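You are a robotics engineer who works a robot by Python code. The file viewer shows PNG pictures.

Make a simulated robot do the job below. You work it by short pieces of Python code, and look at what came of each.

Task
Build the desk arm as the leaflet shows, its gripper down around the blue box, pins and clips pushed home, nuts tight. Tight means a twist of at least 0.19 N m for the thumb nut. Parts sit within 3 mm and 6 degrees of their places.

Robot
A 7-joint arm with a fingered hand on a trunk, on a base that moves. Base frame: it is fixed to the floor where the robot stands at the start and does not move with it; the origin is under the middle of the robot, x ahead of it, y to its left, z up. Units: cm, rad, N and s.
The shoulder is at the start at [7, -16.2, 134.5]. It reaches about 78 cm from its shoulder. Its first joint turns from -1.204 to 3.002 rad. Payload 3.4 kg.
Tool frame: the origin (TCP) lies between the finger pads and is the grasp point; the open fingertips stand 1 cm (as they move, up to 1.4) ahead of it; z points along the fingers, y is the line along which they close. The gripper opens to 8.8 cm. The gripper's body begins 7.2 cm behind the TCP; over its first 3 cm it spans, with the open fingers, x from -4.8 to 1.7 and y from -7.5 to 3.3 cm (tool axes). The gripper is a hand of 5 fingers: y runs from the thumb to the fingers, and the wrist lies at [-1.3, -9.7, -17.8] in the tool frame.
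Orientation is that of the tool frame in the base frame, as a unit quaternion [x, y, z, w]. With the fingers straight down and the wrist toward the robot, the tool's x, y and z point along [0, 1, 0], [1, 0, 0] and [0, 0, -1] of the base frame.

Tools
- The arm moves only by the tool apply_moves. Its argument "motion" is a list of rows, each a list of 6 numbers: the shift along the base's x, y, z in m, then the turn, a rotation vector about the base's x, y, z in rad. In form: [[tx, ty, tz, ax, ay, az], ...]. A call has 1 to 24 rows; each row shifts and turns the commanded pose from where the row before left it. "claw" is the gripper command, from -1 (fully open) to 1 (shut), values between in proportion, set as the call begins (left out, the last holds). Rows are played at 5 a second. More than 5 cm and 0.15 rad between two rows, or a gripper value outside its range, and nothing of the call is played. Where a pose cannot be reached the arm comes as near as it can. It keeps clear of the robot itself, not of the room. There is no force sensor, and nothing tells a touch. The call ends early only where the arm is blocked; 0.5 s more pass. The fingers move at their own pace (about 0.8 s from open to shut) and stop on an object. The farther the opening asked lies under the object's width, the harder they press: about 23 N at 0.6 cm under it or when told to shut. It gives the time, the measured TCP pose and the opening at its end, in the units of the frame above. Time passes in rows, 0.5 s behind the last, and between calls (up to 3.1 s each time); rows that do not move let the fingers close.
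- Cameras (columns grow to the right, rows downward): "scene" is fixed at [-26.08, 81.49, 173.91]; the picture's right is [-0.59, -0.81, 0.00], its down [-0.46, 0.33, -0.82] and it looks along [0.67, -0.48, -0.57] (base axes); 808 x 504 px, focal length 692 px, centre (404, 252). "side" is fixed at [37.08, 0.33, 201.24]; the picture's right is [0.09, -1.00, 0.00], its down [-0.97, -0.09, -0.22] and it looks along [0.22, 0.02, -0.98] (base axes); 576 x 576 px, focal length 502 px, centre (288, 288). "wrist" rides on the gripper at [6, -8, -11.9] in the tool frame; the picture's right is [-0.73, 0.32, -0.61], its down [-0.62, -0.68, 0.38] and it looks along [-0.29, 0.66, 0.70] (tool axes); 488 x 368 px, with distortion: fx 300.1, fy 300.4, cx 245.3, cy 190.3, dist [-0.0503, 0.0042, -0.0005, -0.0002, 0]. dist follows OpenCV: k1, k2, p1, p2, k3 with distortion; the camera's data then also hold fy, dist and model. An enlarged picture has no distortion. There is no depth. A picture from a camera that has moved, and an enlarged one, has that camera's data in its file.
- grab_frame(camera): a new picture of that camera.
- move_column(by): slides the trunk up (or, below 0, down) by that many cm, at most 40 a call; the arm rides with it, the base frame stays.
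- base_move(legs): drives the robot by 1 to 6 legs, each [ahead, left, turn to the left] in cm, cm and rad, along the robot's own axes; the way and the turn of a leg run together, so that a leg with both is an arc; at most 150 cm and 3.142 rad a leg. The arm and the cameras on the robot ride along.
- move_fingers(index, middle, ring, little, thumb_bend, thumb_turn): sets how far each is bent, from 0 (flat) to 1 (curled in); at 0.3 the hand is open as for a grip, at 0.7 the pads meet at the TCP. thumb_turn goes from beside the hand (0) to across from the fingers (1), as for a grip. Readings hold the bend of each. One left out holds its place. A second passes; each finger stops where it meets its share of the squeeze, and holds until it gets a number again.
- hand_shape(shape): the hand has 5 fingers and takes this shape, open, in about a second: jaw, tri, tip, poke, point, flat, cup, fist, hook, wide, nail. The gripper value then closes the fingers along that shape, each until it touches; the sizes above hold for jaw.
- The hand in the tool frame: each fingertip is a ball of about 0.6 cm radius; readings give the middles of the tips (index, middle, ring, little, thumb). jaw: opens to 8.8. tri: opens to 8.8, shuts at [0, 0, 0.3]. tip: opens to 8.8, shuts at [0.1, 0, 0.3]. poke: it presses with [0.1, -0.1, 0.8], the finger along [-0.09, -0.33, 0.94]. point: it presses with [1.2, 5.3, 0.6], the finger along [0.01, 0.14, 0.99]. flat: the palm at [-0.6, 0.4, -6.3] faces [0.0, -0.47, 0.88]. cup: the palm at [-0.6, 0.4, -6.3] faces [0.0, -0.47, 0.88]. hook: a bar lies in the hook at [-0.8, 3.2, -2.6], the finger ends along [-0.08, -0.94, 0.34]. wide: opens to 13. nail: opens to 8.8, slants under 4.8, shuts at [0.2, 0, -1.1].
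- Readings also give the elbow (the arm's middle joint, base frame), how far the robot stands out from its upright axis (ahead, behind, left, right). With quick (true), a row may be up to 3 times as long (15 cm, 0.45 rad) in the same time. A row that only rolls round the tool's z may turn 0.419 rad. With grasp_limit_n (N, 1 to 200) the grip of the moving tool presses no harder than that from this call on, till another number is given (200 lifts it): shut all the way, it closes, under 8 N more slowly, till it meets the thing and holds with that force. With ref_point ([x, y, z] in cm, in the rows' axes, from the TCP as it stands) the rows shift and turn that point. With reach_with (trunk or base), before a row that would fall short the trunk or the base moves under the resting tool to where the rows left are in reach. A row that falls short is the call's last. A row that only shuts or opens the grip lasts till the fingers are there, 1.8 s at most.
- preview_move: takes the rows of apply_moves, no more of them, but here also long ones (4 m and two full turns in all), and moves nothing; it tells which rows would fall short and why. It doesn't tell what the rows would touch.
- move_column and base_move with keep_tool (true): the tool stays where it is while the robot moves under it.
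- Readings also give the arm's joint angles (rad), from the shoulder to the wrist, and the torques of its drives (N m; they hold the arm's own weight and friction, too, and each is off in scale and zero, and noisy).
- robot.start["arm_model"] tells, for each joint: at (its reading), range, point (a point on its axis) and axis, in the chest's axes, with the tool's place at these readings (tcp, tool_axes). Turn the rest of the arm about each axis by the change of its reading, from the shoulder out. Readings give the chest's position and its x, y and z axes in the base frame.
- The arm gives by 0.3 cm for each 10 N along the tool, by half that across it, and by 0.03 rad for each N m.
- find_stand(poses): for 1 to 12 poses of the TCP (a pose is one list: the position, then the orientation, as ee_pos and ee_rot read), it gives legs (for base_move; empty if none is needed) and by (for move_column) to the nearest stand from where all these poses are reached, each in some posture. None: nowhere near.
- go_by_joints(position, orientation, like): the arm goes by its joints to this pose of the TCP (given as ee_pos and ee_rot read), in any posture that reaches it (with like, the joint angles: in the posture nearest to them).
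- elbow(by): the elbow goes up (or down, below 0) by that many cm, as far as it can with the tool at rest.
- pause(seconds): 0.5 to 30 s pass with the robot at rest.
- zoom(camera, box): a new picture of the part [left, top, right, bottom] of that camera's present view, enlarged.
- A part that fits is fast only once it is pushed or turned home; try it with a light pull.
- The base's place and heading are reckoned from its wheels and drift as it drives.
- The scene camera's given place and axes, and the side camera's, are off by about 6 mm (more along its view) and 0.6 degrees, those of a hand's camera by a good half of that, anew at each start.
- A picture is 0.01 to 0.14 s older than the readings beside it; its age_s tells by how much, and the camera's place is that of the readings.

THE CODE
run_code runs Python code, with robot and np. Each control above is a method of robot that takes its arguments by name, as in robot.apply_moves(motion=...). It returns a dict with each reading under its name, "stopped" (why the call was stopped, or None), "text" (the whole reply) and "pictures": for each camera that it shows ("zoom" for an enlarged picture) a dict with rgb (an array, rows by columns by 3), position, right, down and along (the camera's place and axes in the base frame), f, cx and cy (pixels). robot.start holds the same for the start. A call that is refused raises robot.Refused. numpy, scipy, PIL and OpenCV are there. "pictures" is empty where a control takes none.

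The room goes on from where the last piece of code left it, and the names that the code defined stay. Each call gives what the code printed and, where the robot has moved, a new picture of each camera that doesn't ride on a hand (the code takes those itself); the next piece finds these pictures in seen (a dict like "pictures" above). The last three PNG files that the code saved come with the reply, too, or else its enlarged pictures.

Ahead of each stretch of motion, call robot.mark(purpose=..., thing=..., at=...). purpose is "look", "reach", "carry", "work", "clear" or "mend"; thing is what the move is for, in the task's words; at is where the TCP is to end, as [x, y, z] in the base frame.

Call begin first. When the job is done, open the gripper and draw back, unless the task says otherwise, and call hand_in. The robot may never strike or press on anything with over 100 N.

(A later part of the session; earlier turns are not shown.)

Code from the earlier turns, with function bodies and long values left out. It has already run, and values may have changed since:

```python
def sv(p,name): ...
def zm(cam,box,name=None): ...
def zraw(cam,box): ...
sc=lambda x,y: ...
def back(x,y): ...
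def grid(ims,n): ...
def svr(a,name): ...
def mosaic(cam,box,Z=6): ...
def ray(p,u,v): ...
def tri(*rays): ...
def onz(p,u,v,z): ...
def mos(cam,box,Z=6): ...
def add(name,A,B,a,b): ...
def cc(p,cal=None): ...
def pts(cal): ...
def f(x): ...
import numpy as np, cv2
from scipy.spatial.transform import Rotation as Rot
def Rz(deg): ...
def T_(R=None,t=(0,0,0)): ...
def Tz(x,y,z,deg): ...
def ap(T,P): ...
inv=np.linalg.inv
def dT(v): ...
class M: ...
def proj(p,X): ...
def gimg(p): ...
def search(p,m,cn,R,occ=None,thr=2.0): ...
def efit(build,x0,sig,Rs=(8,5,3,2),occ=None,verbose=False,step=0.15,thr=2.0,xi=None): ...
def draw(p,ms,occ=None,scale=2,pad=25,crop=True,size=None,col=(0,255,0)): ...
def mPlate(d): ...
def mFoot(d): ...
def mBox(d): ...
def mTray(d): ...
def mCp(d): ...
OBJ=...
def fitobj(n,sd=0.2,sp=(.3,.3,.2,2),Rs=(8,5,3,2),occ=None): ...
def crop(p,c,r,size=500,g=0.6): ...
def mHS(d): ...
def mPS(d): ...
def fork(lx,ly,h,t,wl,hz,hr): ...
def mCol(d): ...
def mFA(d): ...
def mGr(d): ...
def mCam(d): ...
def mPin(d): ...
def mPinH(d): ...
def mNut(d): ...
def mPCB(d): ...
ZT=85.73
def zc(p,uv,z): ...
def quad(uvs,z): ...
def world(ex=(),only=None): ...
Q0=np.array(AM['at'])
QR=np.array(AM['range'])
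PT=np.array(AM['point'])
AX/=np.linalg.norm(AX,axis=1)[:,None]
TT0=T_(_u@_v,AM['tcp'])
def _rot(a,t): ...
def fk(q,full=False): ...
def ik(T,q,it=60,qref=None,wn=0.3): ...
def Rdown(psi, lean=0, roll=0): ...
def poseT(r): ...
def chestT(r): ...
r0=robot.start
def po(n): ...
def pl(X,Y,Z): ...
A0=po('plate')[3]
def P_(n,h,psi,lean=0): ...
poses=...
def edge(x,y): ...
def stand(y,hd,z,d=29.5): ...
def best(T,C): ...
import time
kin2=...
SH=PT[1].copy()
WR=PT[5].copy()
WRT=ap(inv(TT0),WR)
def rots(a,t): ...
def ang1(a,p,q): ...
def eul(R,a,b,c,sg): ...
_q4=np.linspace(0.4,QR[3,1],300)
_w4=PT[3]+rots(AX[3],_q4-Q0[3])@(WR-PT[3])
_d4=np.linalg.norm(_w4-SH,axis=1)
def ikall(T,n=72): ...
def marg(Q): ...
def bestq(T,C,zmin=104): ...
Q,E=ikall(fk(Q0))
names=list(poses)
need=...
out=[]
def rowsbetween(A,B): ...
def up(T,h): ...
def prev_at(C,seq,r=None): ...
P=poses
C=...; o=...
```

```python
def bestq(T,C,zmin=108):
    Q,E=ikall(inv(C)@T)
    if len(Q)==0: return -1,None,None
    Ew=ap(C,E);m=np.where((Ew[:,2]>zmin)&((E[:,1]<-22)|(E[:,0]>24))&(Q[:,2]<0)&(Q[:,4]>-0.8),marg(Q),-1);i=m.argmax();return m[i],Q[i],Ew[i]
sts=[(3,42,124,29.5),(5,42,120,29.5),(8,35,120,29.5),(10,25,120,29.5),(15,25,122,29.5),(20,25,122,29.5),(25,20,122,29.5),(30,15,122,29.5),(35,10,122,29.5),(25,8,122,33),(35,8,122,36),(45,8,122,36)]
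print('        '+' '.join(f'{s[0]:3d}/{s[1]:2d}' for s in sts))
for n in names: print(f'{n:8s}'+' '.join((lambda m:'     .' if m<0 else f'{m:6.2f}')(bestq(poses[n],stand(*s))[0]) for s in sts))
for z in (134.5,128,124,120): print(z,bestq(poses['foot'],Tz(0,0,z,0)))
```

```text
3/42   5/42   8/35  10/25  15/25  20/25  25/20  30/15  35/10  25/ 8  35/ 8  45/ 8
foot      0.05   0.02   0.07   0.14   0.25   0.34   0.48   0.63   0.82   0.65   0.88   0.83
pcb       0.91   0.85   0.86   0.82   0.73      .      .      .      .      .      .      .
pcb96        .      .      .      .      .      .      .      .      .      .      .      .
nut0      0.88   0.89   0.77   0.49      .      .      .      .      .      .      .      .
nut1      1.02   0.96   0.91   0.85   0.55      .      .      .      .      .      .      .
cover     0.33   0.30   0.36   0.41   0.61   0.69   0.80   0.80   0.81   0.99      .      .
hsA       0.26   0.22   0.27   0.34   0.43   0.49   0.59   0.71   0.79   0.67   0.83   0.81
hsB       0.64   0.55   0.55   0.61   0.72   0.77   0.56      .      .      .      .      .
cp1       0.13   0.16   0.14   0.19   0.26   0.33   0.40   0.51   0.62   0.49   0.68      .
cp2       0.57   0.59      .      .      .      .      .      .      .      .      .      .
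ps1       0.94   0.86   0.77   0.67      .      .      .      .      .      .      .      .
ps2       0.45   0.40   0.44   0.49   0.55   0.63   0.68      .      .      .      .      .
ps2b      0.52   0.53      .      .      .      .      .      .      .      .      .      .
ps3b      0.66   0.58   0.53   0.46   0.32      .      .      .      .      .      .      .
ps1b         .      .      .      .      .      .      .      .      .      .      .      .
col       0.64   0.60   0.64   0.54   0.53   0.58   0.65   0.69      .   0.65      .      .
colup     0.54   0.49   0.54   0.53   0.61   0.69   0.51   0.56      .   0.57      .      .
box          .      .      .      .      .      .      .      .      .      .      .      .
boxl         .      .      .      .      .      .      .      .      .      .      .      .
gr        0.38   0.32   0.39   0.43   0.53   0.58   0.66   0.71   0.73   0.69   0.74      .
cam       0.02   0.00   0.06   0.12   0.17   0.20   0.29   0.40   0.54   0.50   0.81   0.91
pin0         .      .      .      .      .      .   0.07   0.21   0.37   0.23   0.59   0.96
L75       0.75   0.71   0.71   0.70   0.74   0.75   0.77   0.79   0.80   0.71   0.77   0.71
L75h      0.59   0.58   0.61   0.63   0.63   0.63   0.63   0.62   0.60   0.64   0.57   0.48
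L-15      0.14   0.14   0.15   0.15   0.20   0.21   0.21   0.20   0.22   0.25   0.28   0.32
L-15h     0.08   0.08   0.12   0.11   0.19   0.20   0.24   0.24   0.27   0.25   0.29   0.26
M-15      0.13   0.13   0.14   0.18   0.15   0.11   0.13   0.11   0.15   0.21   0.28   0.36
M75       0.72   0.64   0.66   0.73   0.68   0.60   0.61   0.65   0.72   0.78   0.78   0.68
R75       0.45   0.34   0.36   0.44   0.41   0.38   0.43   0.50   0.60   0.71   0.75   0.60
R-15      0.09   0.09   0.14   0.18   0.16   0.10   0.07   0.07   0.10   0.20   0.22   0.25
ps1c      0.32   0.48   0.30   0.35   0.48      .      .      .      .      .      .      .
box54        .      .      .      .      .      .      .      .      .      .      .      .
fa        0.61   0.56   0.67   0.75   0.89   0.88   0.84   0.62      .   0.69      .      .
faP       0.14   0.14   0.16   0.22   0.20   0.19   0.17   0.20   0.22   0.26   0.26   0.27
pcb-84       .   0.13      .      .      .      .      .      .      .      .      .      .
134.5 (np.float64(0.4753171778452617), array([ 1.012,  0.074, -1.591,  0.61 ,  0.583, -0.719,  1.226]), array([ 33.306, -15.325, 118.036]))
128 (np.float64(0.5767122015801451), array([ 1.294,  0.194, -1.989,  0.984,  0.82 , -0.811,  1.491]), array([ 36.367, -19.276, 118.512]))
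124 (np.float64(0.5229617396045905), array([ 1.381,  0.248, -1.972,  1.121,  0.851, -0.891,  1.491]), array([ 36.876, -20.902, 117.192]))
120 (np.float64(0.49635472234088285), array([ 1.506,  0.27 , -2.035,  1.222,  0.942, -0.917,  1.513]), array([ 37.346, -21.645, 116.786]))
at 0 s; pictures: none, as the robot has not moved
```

```python
def wmos(Z=3,box=(0,0,488,368)):
    w,h=488/Z,368/Z;qs=[]
    nx=max(1,int(np.ceil((box[2]-box[0]-w)/(w*0.9)))+1); ny=max(1,int(np.ceil((box[3]-box[1]-h)/(h*0.9)))+1)
    for x in np.linspace(box[0],max(box[0],box[2]-w),nx):
        for y in np.linspace(box[1],max(box[1],box[3]-h),ny):
            x0=float(np.clip(x,0,488-w));y0=float(np.clip(y,0,368-h));qs.append(zraw('wrist',[x0,y0,x0+w,y0+h]))
    return qs
t=time.time();qs=wmos(3,(0,0,300,200));print(time.time()-t)
for q in qs: print({k:v for k,v in q.items() if k!='rgb'},q['rgb'].shape)
svr(grid([q['rgb'] for q in qs],2),'a.png')
```

```text
3.2698702812194824
{'position': array([ 25.22, -32.41, 123.93]), 'right': array([ 0.325, -0.726,  0.606]), 'down': array([-0.68 , -0.625, -0.384]), 'along': array([ 0.657, -0.287, -0.697]), 'f': 832.7, 'cx': 718.3, 'cy': 558.6, 'age_s': 0.018} (372, 488, 3)
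{'position': array([ 25.22, -32.41, 123.93]), 'right': array([ 0.325, -0.726,  0.606]), 'down': array([-0.68 , -0.625, -0.384]), 'along': array([ 0.657, -0.287, -0.697]), 'f': 848.3, 'cx': 722.2, 'cy': 337.8, 'age_s': 0.018} (372, 488, 3)
{'position': array([ 25.22, -32.41, 123.93]), 'right': array([ 0.325, -0.726,  0.606]), 'down': array([-0.68 , -0.625, -0.384]), 'along': array([ 0.657, -0.287, -0.697]), 'f': 877.4, 'cx': 324.2, 'cy': 570.3, 'age_s': 0.018} (372, 488, 3)
{'position': array([ 25.22, -32.41, 123.93]), 'right': array([ 0.325, -0.726,  0.606]), 'down': array([-0.68 , -0.625, -0.384]), 'along': array([ 0.657, -0.287, -0.697]), 'f': 889.6, 'cx': 324.3, 'cy': 341.1, 'age_s': 0.018} (372, 488, 3)
at 0 s; pictures: a.png
```

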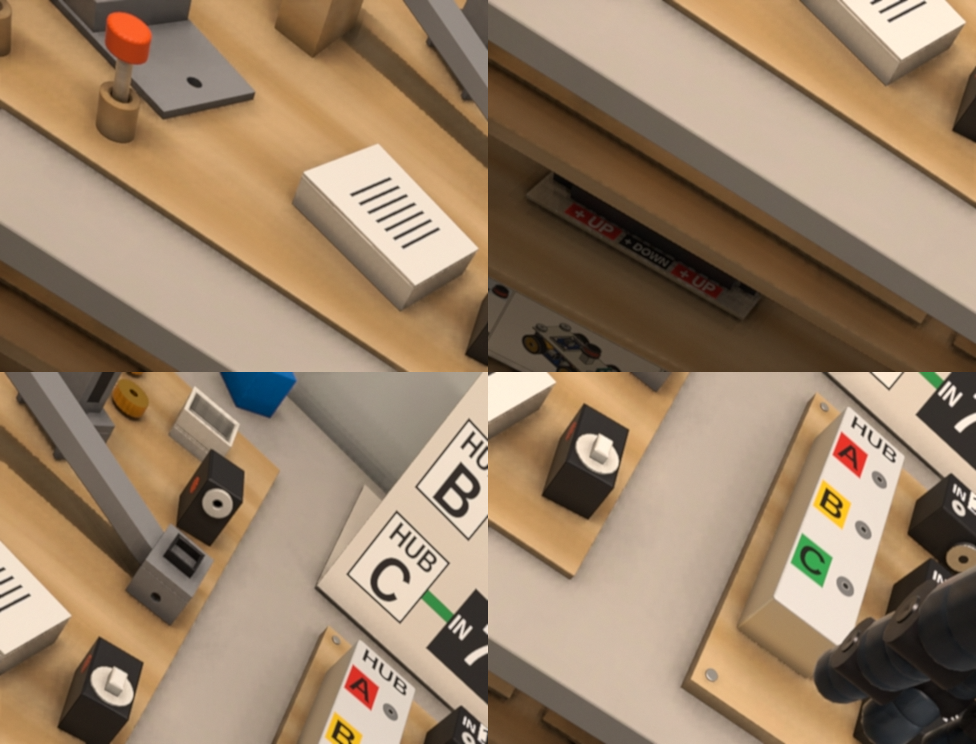

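```python
def merge(qs,f):
    b=np.array([[-q['cx']/q['f'],-q['cy']/q['f'],(q['rgb'].shape[1]-q['cx'])/q['f'],(q['rgb'].shape[0]-q['cy'])/q['f']] for q in qs])
    lo=b[:,:2].min(0);hi=b[:,2:].max(0);W,H=((hi-lo)*f).astype(int);cx,cy=-lo*f
    acc=np.zeros((H,W,3),np.float32);ws=np.zeros((H,W),np.float32)
    for q in qs:
        k=f/q['f'];Mx=np.array([[k,0,cx-q['cx']*k+0.5*k-0.5],[0,k,cy-q['cy']*k+0.5*k-0.5]]);h,w=q['rgb'].shape[:2]
        wt=np.outer(np.minimum(np.arange(h),np.arange(h)[::-1]).clip(0,40),np.minimum(np.arange(w),np.arange(w)[::-1]).clip(0,40)).astype(np.float32)
        wt=cv2.warpAffine(wt,Mx,(W,H));acc+=cv2.warpAffine(q['rgb'],Mx,(W,H),flags=cv2.INTER_CUBIC,borderMode=cv2.BORDER_REPLICATE)*wt[...,None];ws+=wt
    p={k:qs[0][k] for k in ['position','right','down','along']}
    p.update(rgb=(acc/np.maximum(ws,1e-6)[...,None]).clip(0,255).astype(np.uint8),f=f,cx=cx,cy=cy,mask=cv2.dilate((ws<1e-3).astype(np.uint8),np.ones((15,15),np.uint8)),cam='wrist');return p
def camT(p):
    u,_,v=np.linalg.svd(np.array([p['right'],p['down'],p['along']]).T);return T_(u@v,p['position'])
def atT(p,T):
    q=dict(p);q.update(position=T[:3,3],right=T[:3,0],down=T[:3,1],along=T[:3,2]);return q
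def wpic(Z=3,box=(0,0,488,368)): return merge(wmos(Z,box),300*Z)
W0=merge(qs,900)
def static(ex=(),only=None,tray=True):
    m=world(ex,only)
    if tray: m.add(mTray(OBJ['tray'][1]),Tz(*po('tray')))
    return m
def about(c,v): return T_(None,c)@dT(v)@T_(None,-np.array(c))
def locw(p,Tc,m,c,sig=(.6,.6,.6,.01,.01,.01),Rs=(16,10,6,4,3,2),occ=None):
    x,i=efit(lambda x:[(atT(p,about(c,x)@Tc),m)],np.zeros(6),sig,Rs=Rs,occ=occ);return about(c,x)@Tc,x,i
m=static(only=['cover','foot','hsB','pin2','ps1','cp2','nut1','box','fa'])
Tc,x,i=locw(W0,camT(W0),m,(65,-20,87),Rs=(25,18,12,8,5,3,2));print(x,i)
svr(np.hstack([draw(W0,m,crop=False,scale=0.9),draw(atT(W0,Tc),m,crop=False,scale=0.9)]),'a.png')
print(Tc[:3,3]-camT(W0)[:3,3], inv(poseT(r0))@camT(W0))
HS=mos('side',[480,390,576,486]);HC=mos('scene',[690,100,808,180])
tips=ap(poseT(r0),r0['fingertips'])
def dots(p,P,r=0.6):
    im=p['rgb'].copy()
    for X in P:
        u=proj(p,X);cv2.circle(im,(int(u[0]*16-8),int(u[1]*16-8)),int(16*r*p['f']/((X-p['position'])@p['along'])),(0,255,0),1,cv2.LINE_AA,4)
    return im
svr(dots(cc(HS),tips),'b.png');svr(dots(cc(HC),tips),'c.png')
```

```text
[ 0.351 -0.54  -0.055 -0.005  0.001  0.   ] {'sd': array([0.018, 0.007, 0.017, 0.001, 0.001, 0.   ]), 'n': [2308], 'med': 0.42430478568743313, 'inl': 0.8834488734835355}
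[ 0.382 -0.371  0.034] [[ -0.725  -0.626  -0.289   5.994]
 [  0.325  -0.68    0.658  -7.9  ]
 [ -0.608   0.383   0.696 -11.943]
 [  0.      0.      0.      1.   ]]
at 0 s; pictures: a.png, b.png, c.png
```

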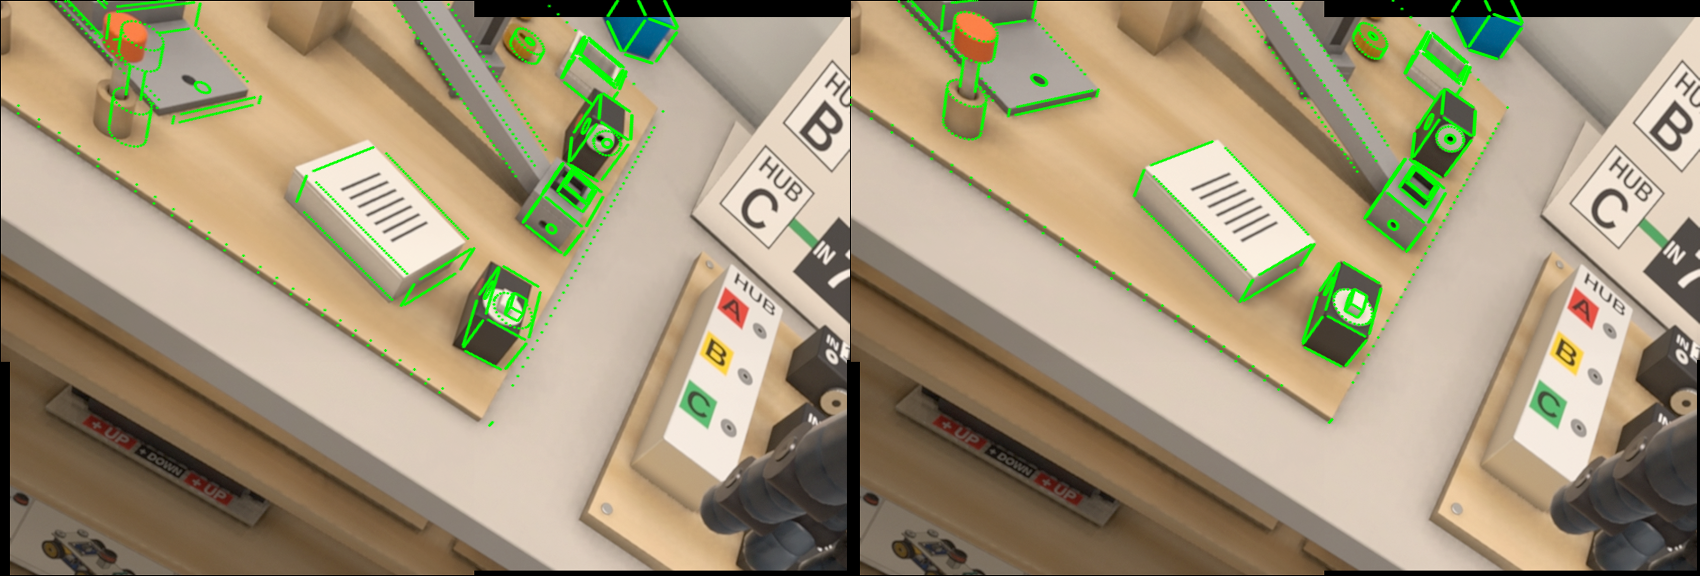

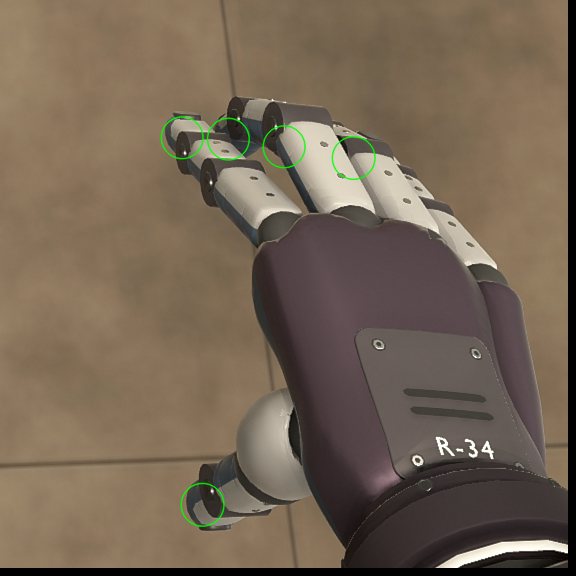

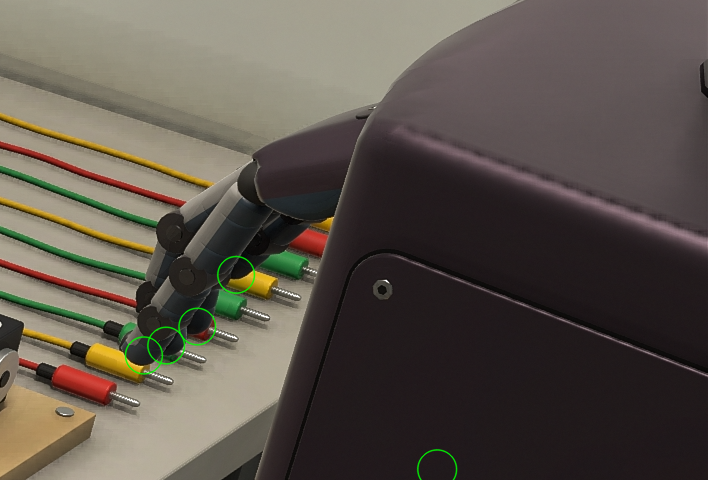

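```python
LOG=[]
ST={'r':r0,'cmd':poseT(r0)}
def upd(r,show=True):
    ST['r']=r;LOG.append({k:v for k,v in r.items() if k!='pictures'})
    if show: print('t',r['time'],'stop',r['stopped'],'pos',r['ee_pos'],'w',r['gripper_width'],'q',r['joint angles'],'elb',r['elbow'])
    return r
robot.mark(purpose='reach',thing='foot bracket',at=[63.0,-4.3,87.4])
r=upd(robot.move_column(by=-13))
r=upd(robot.hand_shape(shape='tri'));print(r['text'])
```

```text
t 2.1 stop None pos [33.09, -38.19, 98.96] w 8.8 q [1.066, 1.936, -1.415, 2.302, 1.093, -0.646, 0.641] elb [0.2, -46.23, 126.29]
t 3.0 stop None pos [33.21, -38.17, 99.03] w 8.64 q [1.065, 1.936, -1.415, 2.3, 1.094, -0.644, 0.639] elb [0.07, -46.31, 126.22]
time: 3.0
ee_pos: [33.21, -38.17, 99.03]
ee_rot: [0.707, 0.707, 0.001, -0.001]
gripper_width: 8.64
shape: tri
bend: [0.31, 0.3, 0.92, 0.92, 0.3, 0.97]
fingertips: [[0.67, 4.83, 0.25], [-0.7, 5.05, 0.31], [-2.07, -0.54, -4.31], [-3.1, -0.86, -4.66], [0.02, -5.06, 0.12]]
joint angles: [1.065, 1.936, -1.415, 2.3, 1.094, -0.644, 0.639]
joint torques: [2.1, 6.7, 4.4, -0.24, -0.08, 0.53, 0.02]
elbow: [0.07, -46.31, 126.22]
trunk travel left (down, up): [-70.1, 23.9]
robot x, y, heading: [0.13, 0.17, -0.0]
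stands out: [39.5, 26.1, 26.1, 52.5]
chest position: [-0.06, -0.27, 121.63]
chest axes: [[1.0, 0.0, 0.0004], [0.0, 1.0, 0.0024], [-0.0004, -0.0024, 1.0]]
at 3 s; pictures: scene, side
```

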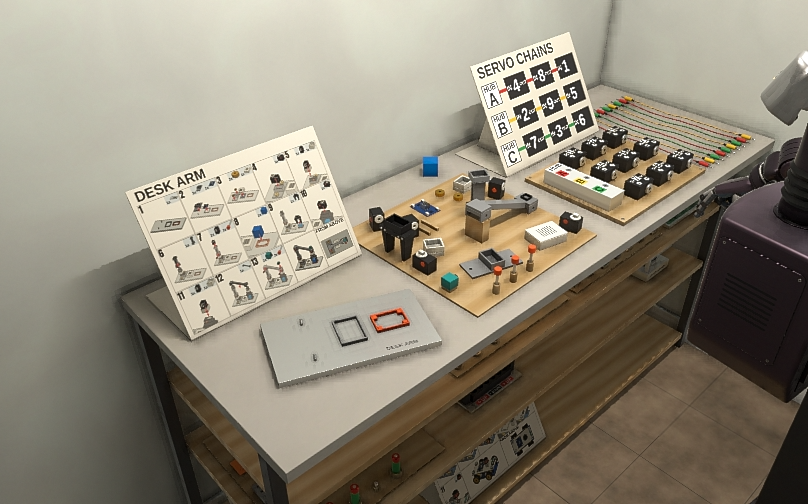

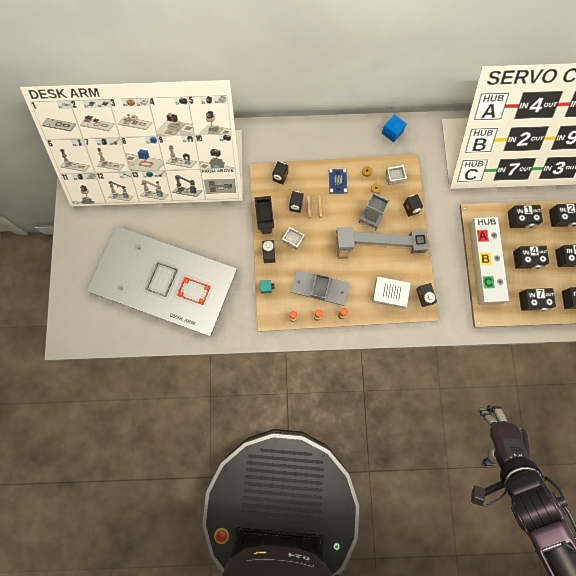

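```python
mv=r'''
from scipy.spatial.transform import Slerp
def interpT(A,B,s):
    return T_(Rot.from_rotvec(Rot.from_matrix(B[:3,:3]@A[:3,:3].T).as_rotvec()*s).as_matrix()@A[:3,:3],A[:3,3]+(B[:3,3]-A[:3,3])*s)
def dist(A,B,k=30): return max(np.linalg.norm(A[:3,3]-B[:3,3]),k*np.linalg.norm(Rot.from_matrix(B[:3,:3]@A[:3,:3].T).as_rotvec()))
def path(way,blend=4,vmax=4.2,acc=1.3,vend=0.5,v0=0.8,k=30):
    way=[w for i,w in enumerate(way) if i==0 or dist(way[i-1],w,k)>1e-4]
    if len(way)<2: return [way[0]]
    L=[dist(a,b,k) for a,b in zip(way,way[1:])];pts=[way[0]];cur=way[0]
    for i in range(1,len(way)):
        if i<len(way)-1:
            b=min(blend,L[i-1]*(0.5 if i>1 else 0.75),L[i]*(0.5 if i<len(way)-2 else 0.75));a=interpT(way[i],way[i-1],b/L[i-1]);c=interpT(way[i],way[i+1],b/L[i])
        else: a=way[i]
        n=max(2,int(dist(cur,a,k)/0.3));pts+=[interpT(cur,a,s) for s in np.linspace(0,1,n)[1:]]
        if i<len(way)-1:
            pts+=[interpT(interpT(a,way[i],s),interpT(way[i],c,s),s) for s in np.linspace(0,1,16)[1:]];cur=c
    S=np.r_[0,np.cumsum([dist(a,b,k)+1e-9 for a,b in zip(pts,pts[1:])])];Lt=S[-1]
    s=np.linspace(0,Lt,400);v=np.minimum(vmax,np.minimum(np.sqrt(v0**2*.25+2*acc*s),np.sqrt(vend**2*.25+2*acc*(Lt-s))))
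    t=np.r_[0,np.cumsum(np.diff(s)/((v[1:]+v[:-1])/2))];n=max(1,int(np.ceil(t[-1]-1e-6)));ss=np.interp(np.linspace(0,t[-1],n+1)[1:],t,s);out=[]
    for x in ss:
        j=min(np.searchsorted(S,x,side='right')-1,len(pts)-2);out.append(interpT(pts[j],pts[j+1],min(1,(x-S[j])/(S[j+1]-S[j]))))
    return out
def torows(P,cur):
    rows=[]
    for T in P: rows.append([float(a) for a in rowsbetween(cur,T)]);cur=T
    return rows
def play(P,show=True,**kw):
    nc=int(np.ceil(len(P)/24));per=int(np.ceil(len(P)/nc))
    for i in range(0,len(P),per):
        ch=P[i:i+per];r=robot.apply_moves(motion=torows(ch,ST['cmd']),**kw);kw.pop('claw',None);upd(r,show and (i+per>=len(P) or bool(r['stopped'])))
        if r['stopped']:
            print('STOPPED',r['text']);ST['cmd']=poseT(r);return r
        ST['cmd']=ch[-1]
    if show:
        e=rowsbetween(ST['cmd'],poseT(r));print('  rows',len(P),'meas-cmd',np.array(e[:3])*100,np.array(e[3:]))
    return r
def check(way):
    o=robot.preview_move(motion=torows(way,ST['cmd']));t=o['text'].split('\n')[0];print('preview:',t);return t.startswith('every row')
def go(way,blend=4,vmax=4.2,acc=1.3,vend=0.5,v0=0.8,k=30,pre=True,**kw):
    if not isinstance(way,list): way=[way]
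    if pre and not check(way): raise RuntimeError('not in reach')
    return play(path([ST['cmd']]+way,blend,vmax,acc,vend,v0,k),**kw)
def claw(w): return float(np.clip(1-2*w/8.8,-1,1))
def mark(p,thing,T): robot.mark(purpose=p,thing=thing,at=[round(float(a),1) for a in T[:3,3]])
'''
open('mv.py','w').write(mv);exec(mv)
ST['cmd']=up(poseT(r0),-13)
XOW=T_(None,(-0.35,0.45,0.0))   # robot frame <- my world
Gf=T_(Rdown(po('foot')[3]),(*po('foot')[:2],ZT+1.85))
H=XOW@up(Gf,7)
mid=interpT(ST['cmd'],H,0.85);mid[2,3]=99
mark('reach','foot bracket',XOW@Gf)
r=go([mid,H],claw=claw(7.0))
print(r['fingertips'],r['bend'],r['pictures'].keys())
Wa=wpic();sv(Wa,'a.png')
```

```text
preview: every row is in reach
t 7.0 stop None pos [63.0, -4.26, 94.65] w 6.91 q [1.449, 0.34, -1.702, 1.326, 0.852, -1.171, 1.353] elb [36.77, -23.5, 117.72]
  rows 14 meas-cmd [0.157 0.083 0.07 ] [-0.004 -0.001  0.007]
[[0.73, 3.95, 0.32], [-0.75, 4.07, 0.3], [-2.16, -0.64, -4.67], [-3.05, -0.67, -5.19], [0.05, -4.02, 0.29]] [0.39, 0.38, 0.95, 0.96, 0.39, 0.98] dict_keys([])
at 7 s; pictures: scene, side, a.png
```

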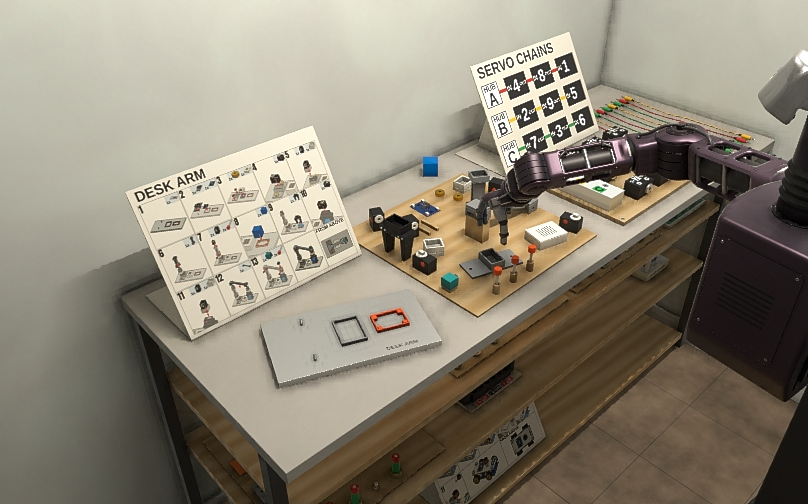

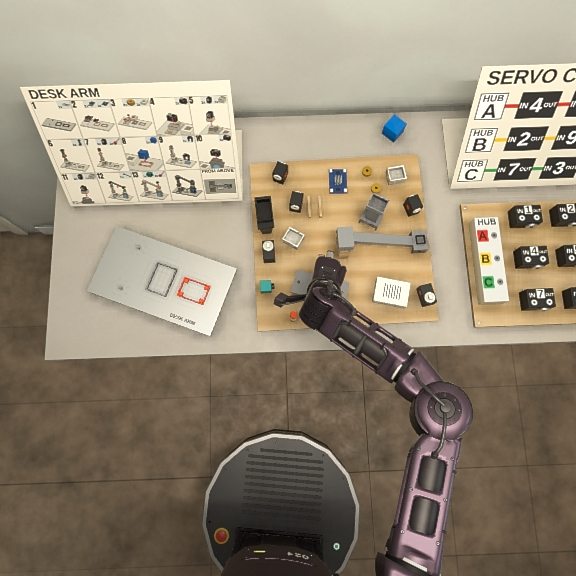

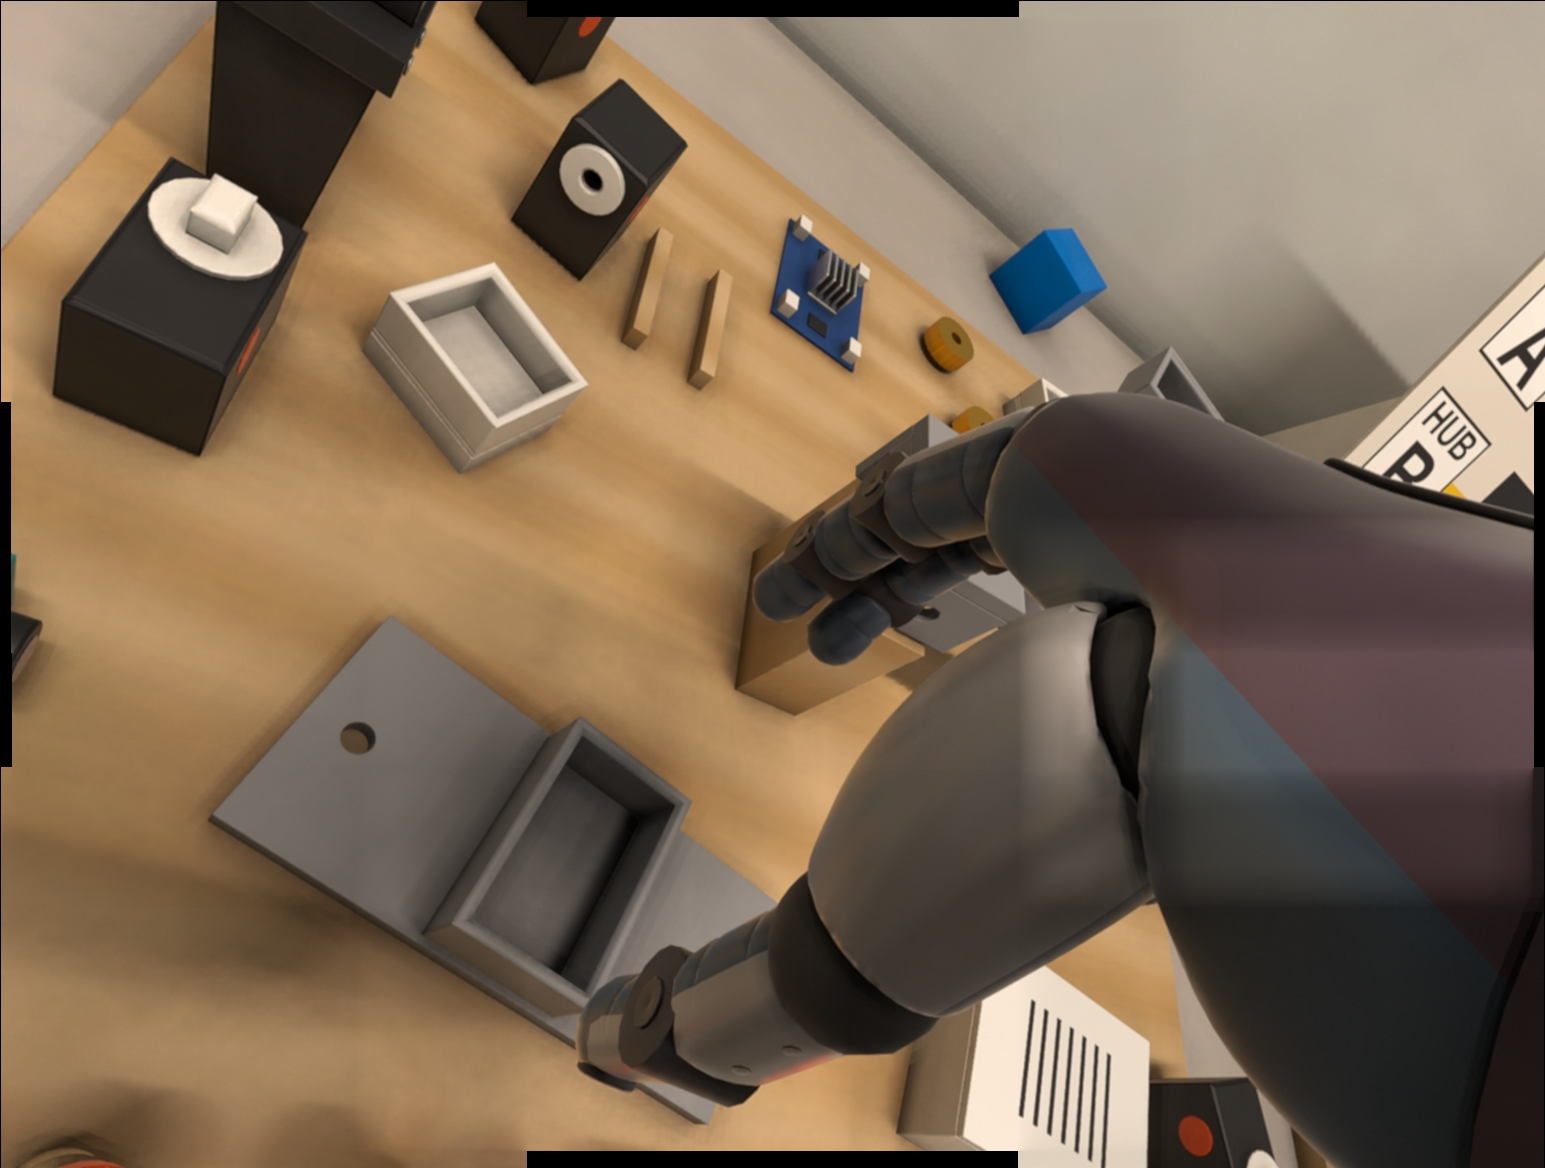

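```python
TCN=inv(poseT(r0))@camT(W0)
print(inv(poseT(r))@camT(Wa))
def handocc(Ttool,tips,grow=0.25):
    m=M();tips=np.array(tips)
    for t,kn in zip(tips[:2],[(0.6,2.3,-8.0),(-1.2,2.5,-8.4)]):
        kn=np.array(kn);mid=(t+kn)/2+np.array([0,1.0+max(0,(4-t[1]))*0.25,0]);d=(t-mid)/np.linalg.norm(t-mid)
        m.cylinder(mid,t+d*0.6,0.75+grow).cylinder(kn,mid+d*0.3,0.95+grow)
    t=tips[4];kn=np.array([0.1,-2.6+0.25*(t[1]+4),-4.6]);d=(t-kn)/np.linalg.norm(t-kn)
    m.cylinder(kn,t+d*0.6,0.95+grow).cylinder(kn-d*0.3,(0,-1.8,-9.5),1.65+grow)
    m.solid(6.8,9,-16,-7.3,cx=-1.4,cy=-1.5)
    return m.moved(Ttool)
m=static(only=['foot','hsA','cp1','ps3','pcb','nut0','box','cover','hsB','gr'])
Tc0=inv(XOW)@camT(Wa)
occ=handocc(Tc0@inv(TCN),r['fingertips'])
Tc,x,i=locw(Wa,Tc0,m,(68,0,87),Rs=(25,18,12,8,5,3,2),occ=occ);print(x,i)
Tt=Tc@inv(TCN);print('tool in W',Tt,'\nXOW',poseT(r)@inv(Tt))
im=draw(atT(Wa,Tc),m,occ=handocc(Tt,r['fingertips']),crop=False,scale=1)
p=atT(Wa,Tc);p['rgb']=im;tipsW=ap(Tt,r['fingertips']);svr(dots(p,tipsW),'a.png')
HC=mos('scene',[450,165,560,280]);svr(cv2.resize(dots(cc(HC),tipsW),None,fx=2,fy=2,interpolation=cv2.INTER_CUBIC),'b.png')
CALOBS=[(poseT(r),camT(Wa),Tc,0)]
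```

```text
[[ -0.727  -0.622  -0.289   6.053]
 [  0.323  -0.682   0.656  -8.053]
 [ -0.606   0.384   0.697 -11.919]
 [  0.      0.      0.      1.   ]]
[ 0.074 -0.054 -0.065 -0.005  0.001  0.002] {'sd': array([0.004, 0.002, 0.008, 0.001, 0.   , 0.   ]), 'n': [2357], 'med': 0.415248493948074, 'inl': 0.8078065337293169}
tool in W [[ 0.157  0.988 -0.    63.269]
 [ 0.988 -0.157 -0.006 -4.646]
 [-0.006  0.001 -1.    94.564]
 [ 0.     0.     0.     1.   ]] 
XOW [[ 1.    -0.002 -0.001 -0.167]
 [ 0.002  1.    -0.002  0.459]
 [ 0.001  0.002  1.     0.021]
 [ 0.     0.     0.     1.   ]]
at 7 s; pictures: a.png, b.png
```

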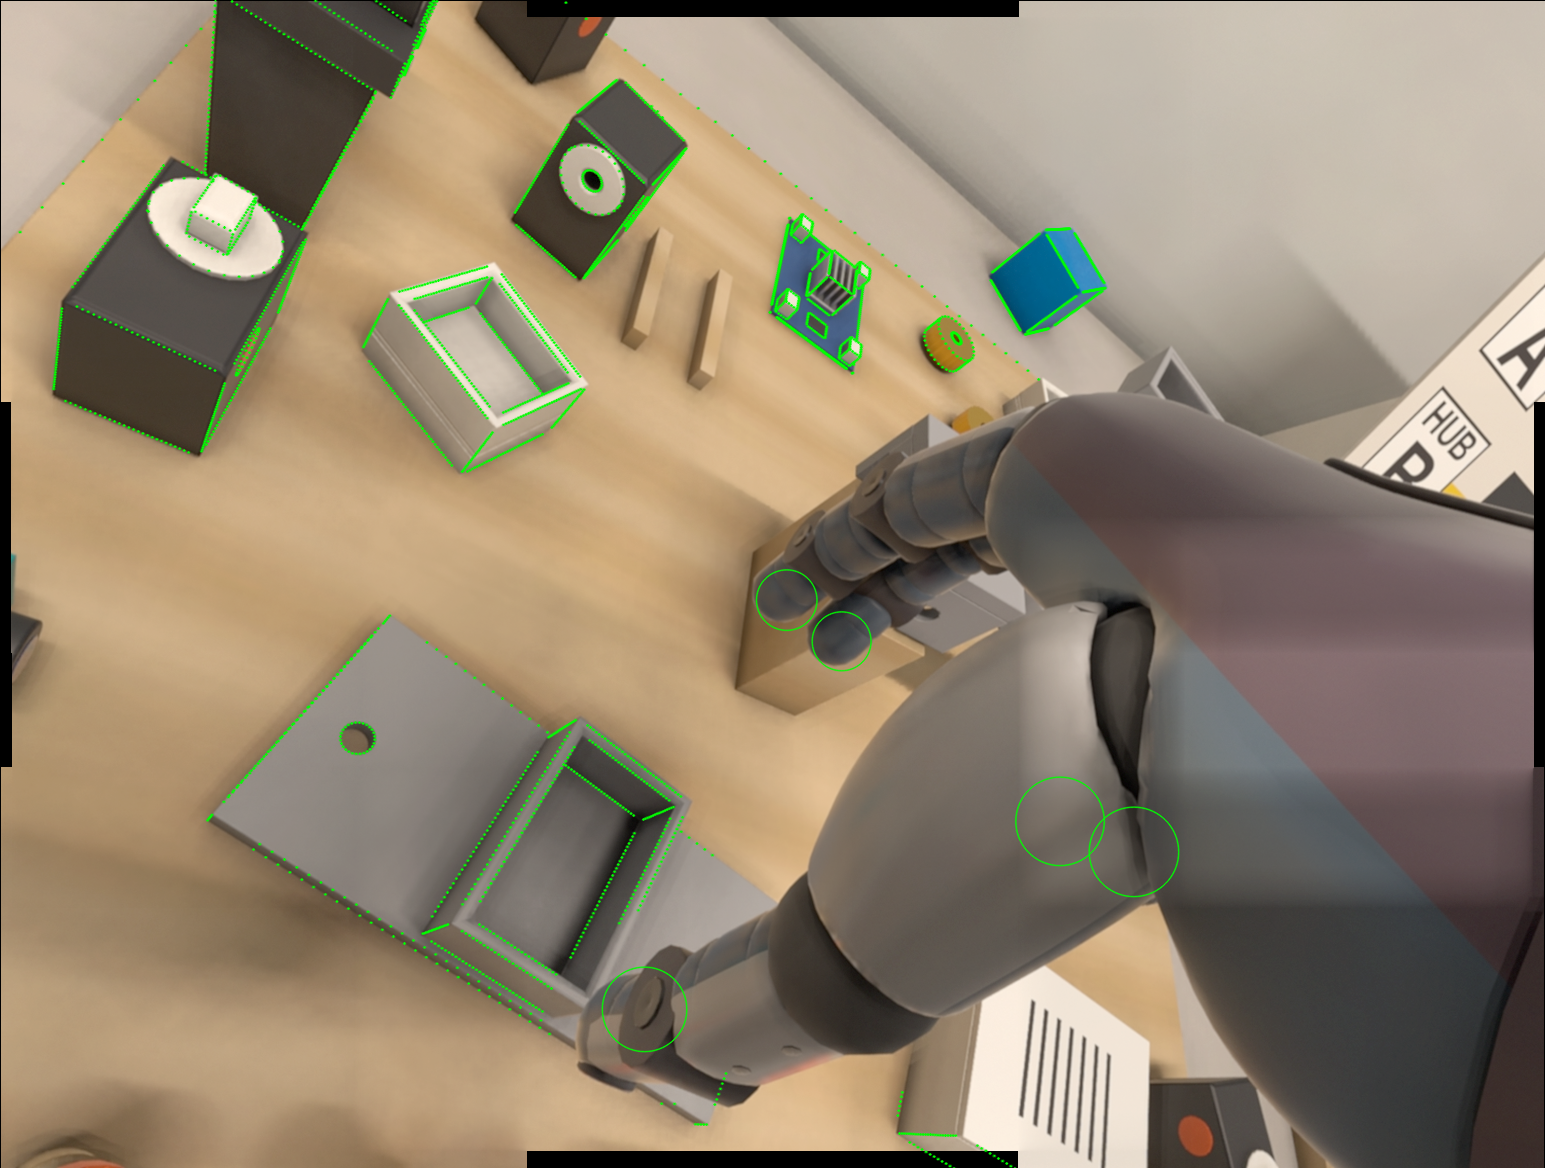

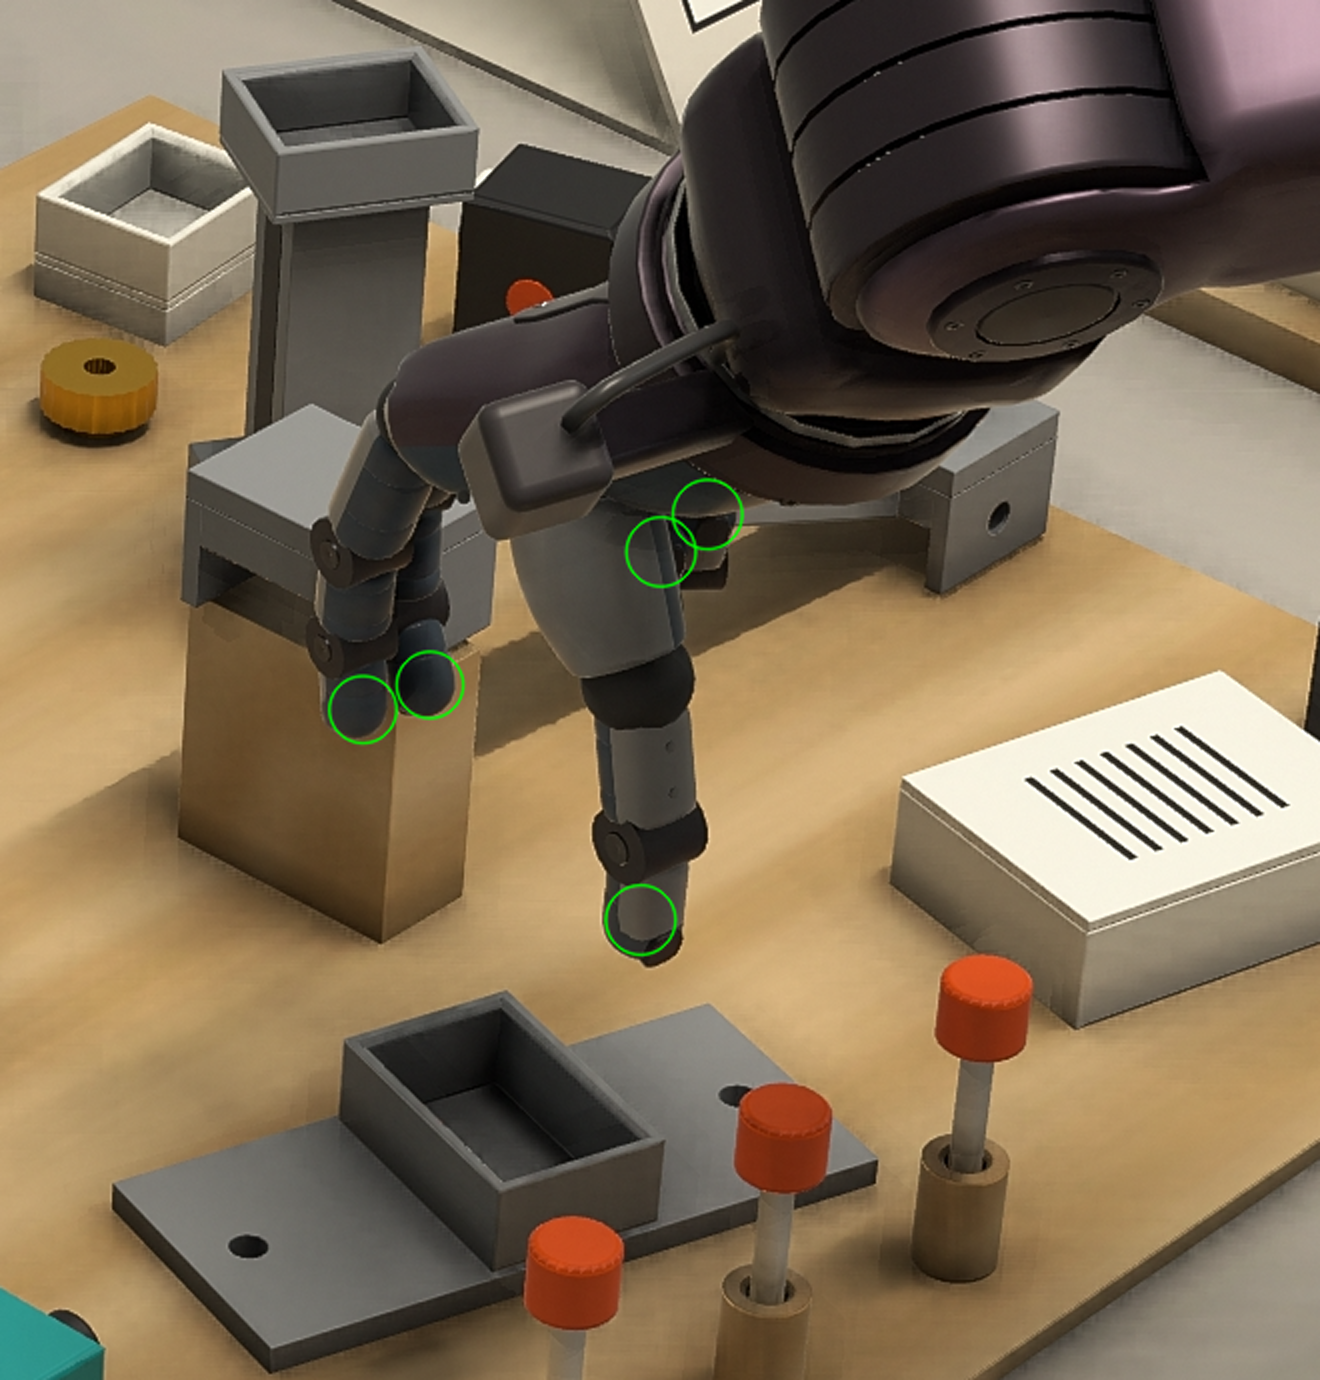

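```python
def wat(p,Tc,X,half,Z=6):
    "wrist zoom mosaic round world point X (raw px half size)"
    w=robot.start['pictures']['wrist'];u=proj(atT(w,Tc),X)
    return wpic(Z,(max(0,u[0]-half[0]),max(0,u[1]-half[1]),min(488,u[0]+half[0]),min(368,u[1]+half[1])))
a=wat(Wa,Tc,(63.2,-4.8,87),(60,62));sv(a,'a.png')
b=wat(Wa,Tc,(72.4,5,87.5),(100,58));svr((255*(b['rgb']/255.)**0.6),'b.png')
```

```text
at 7 s; pictures: a.png, b.png
```

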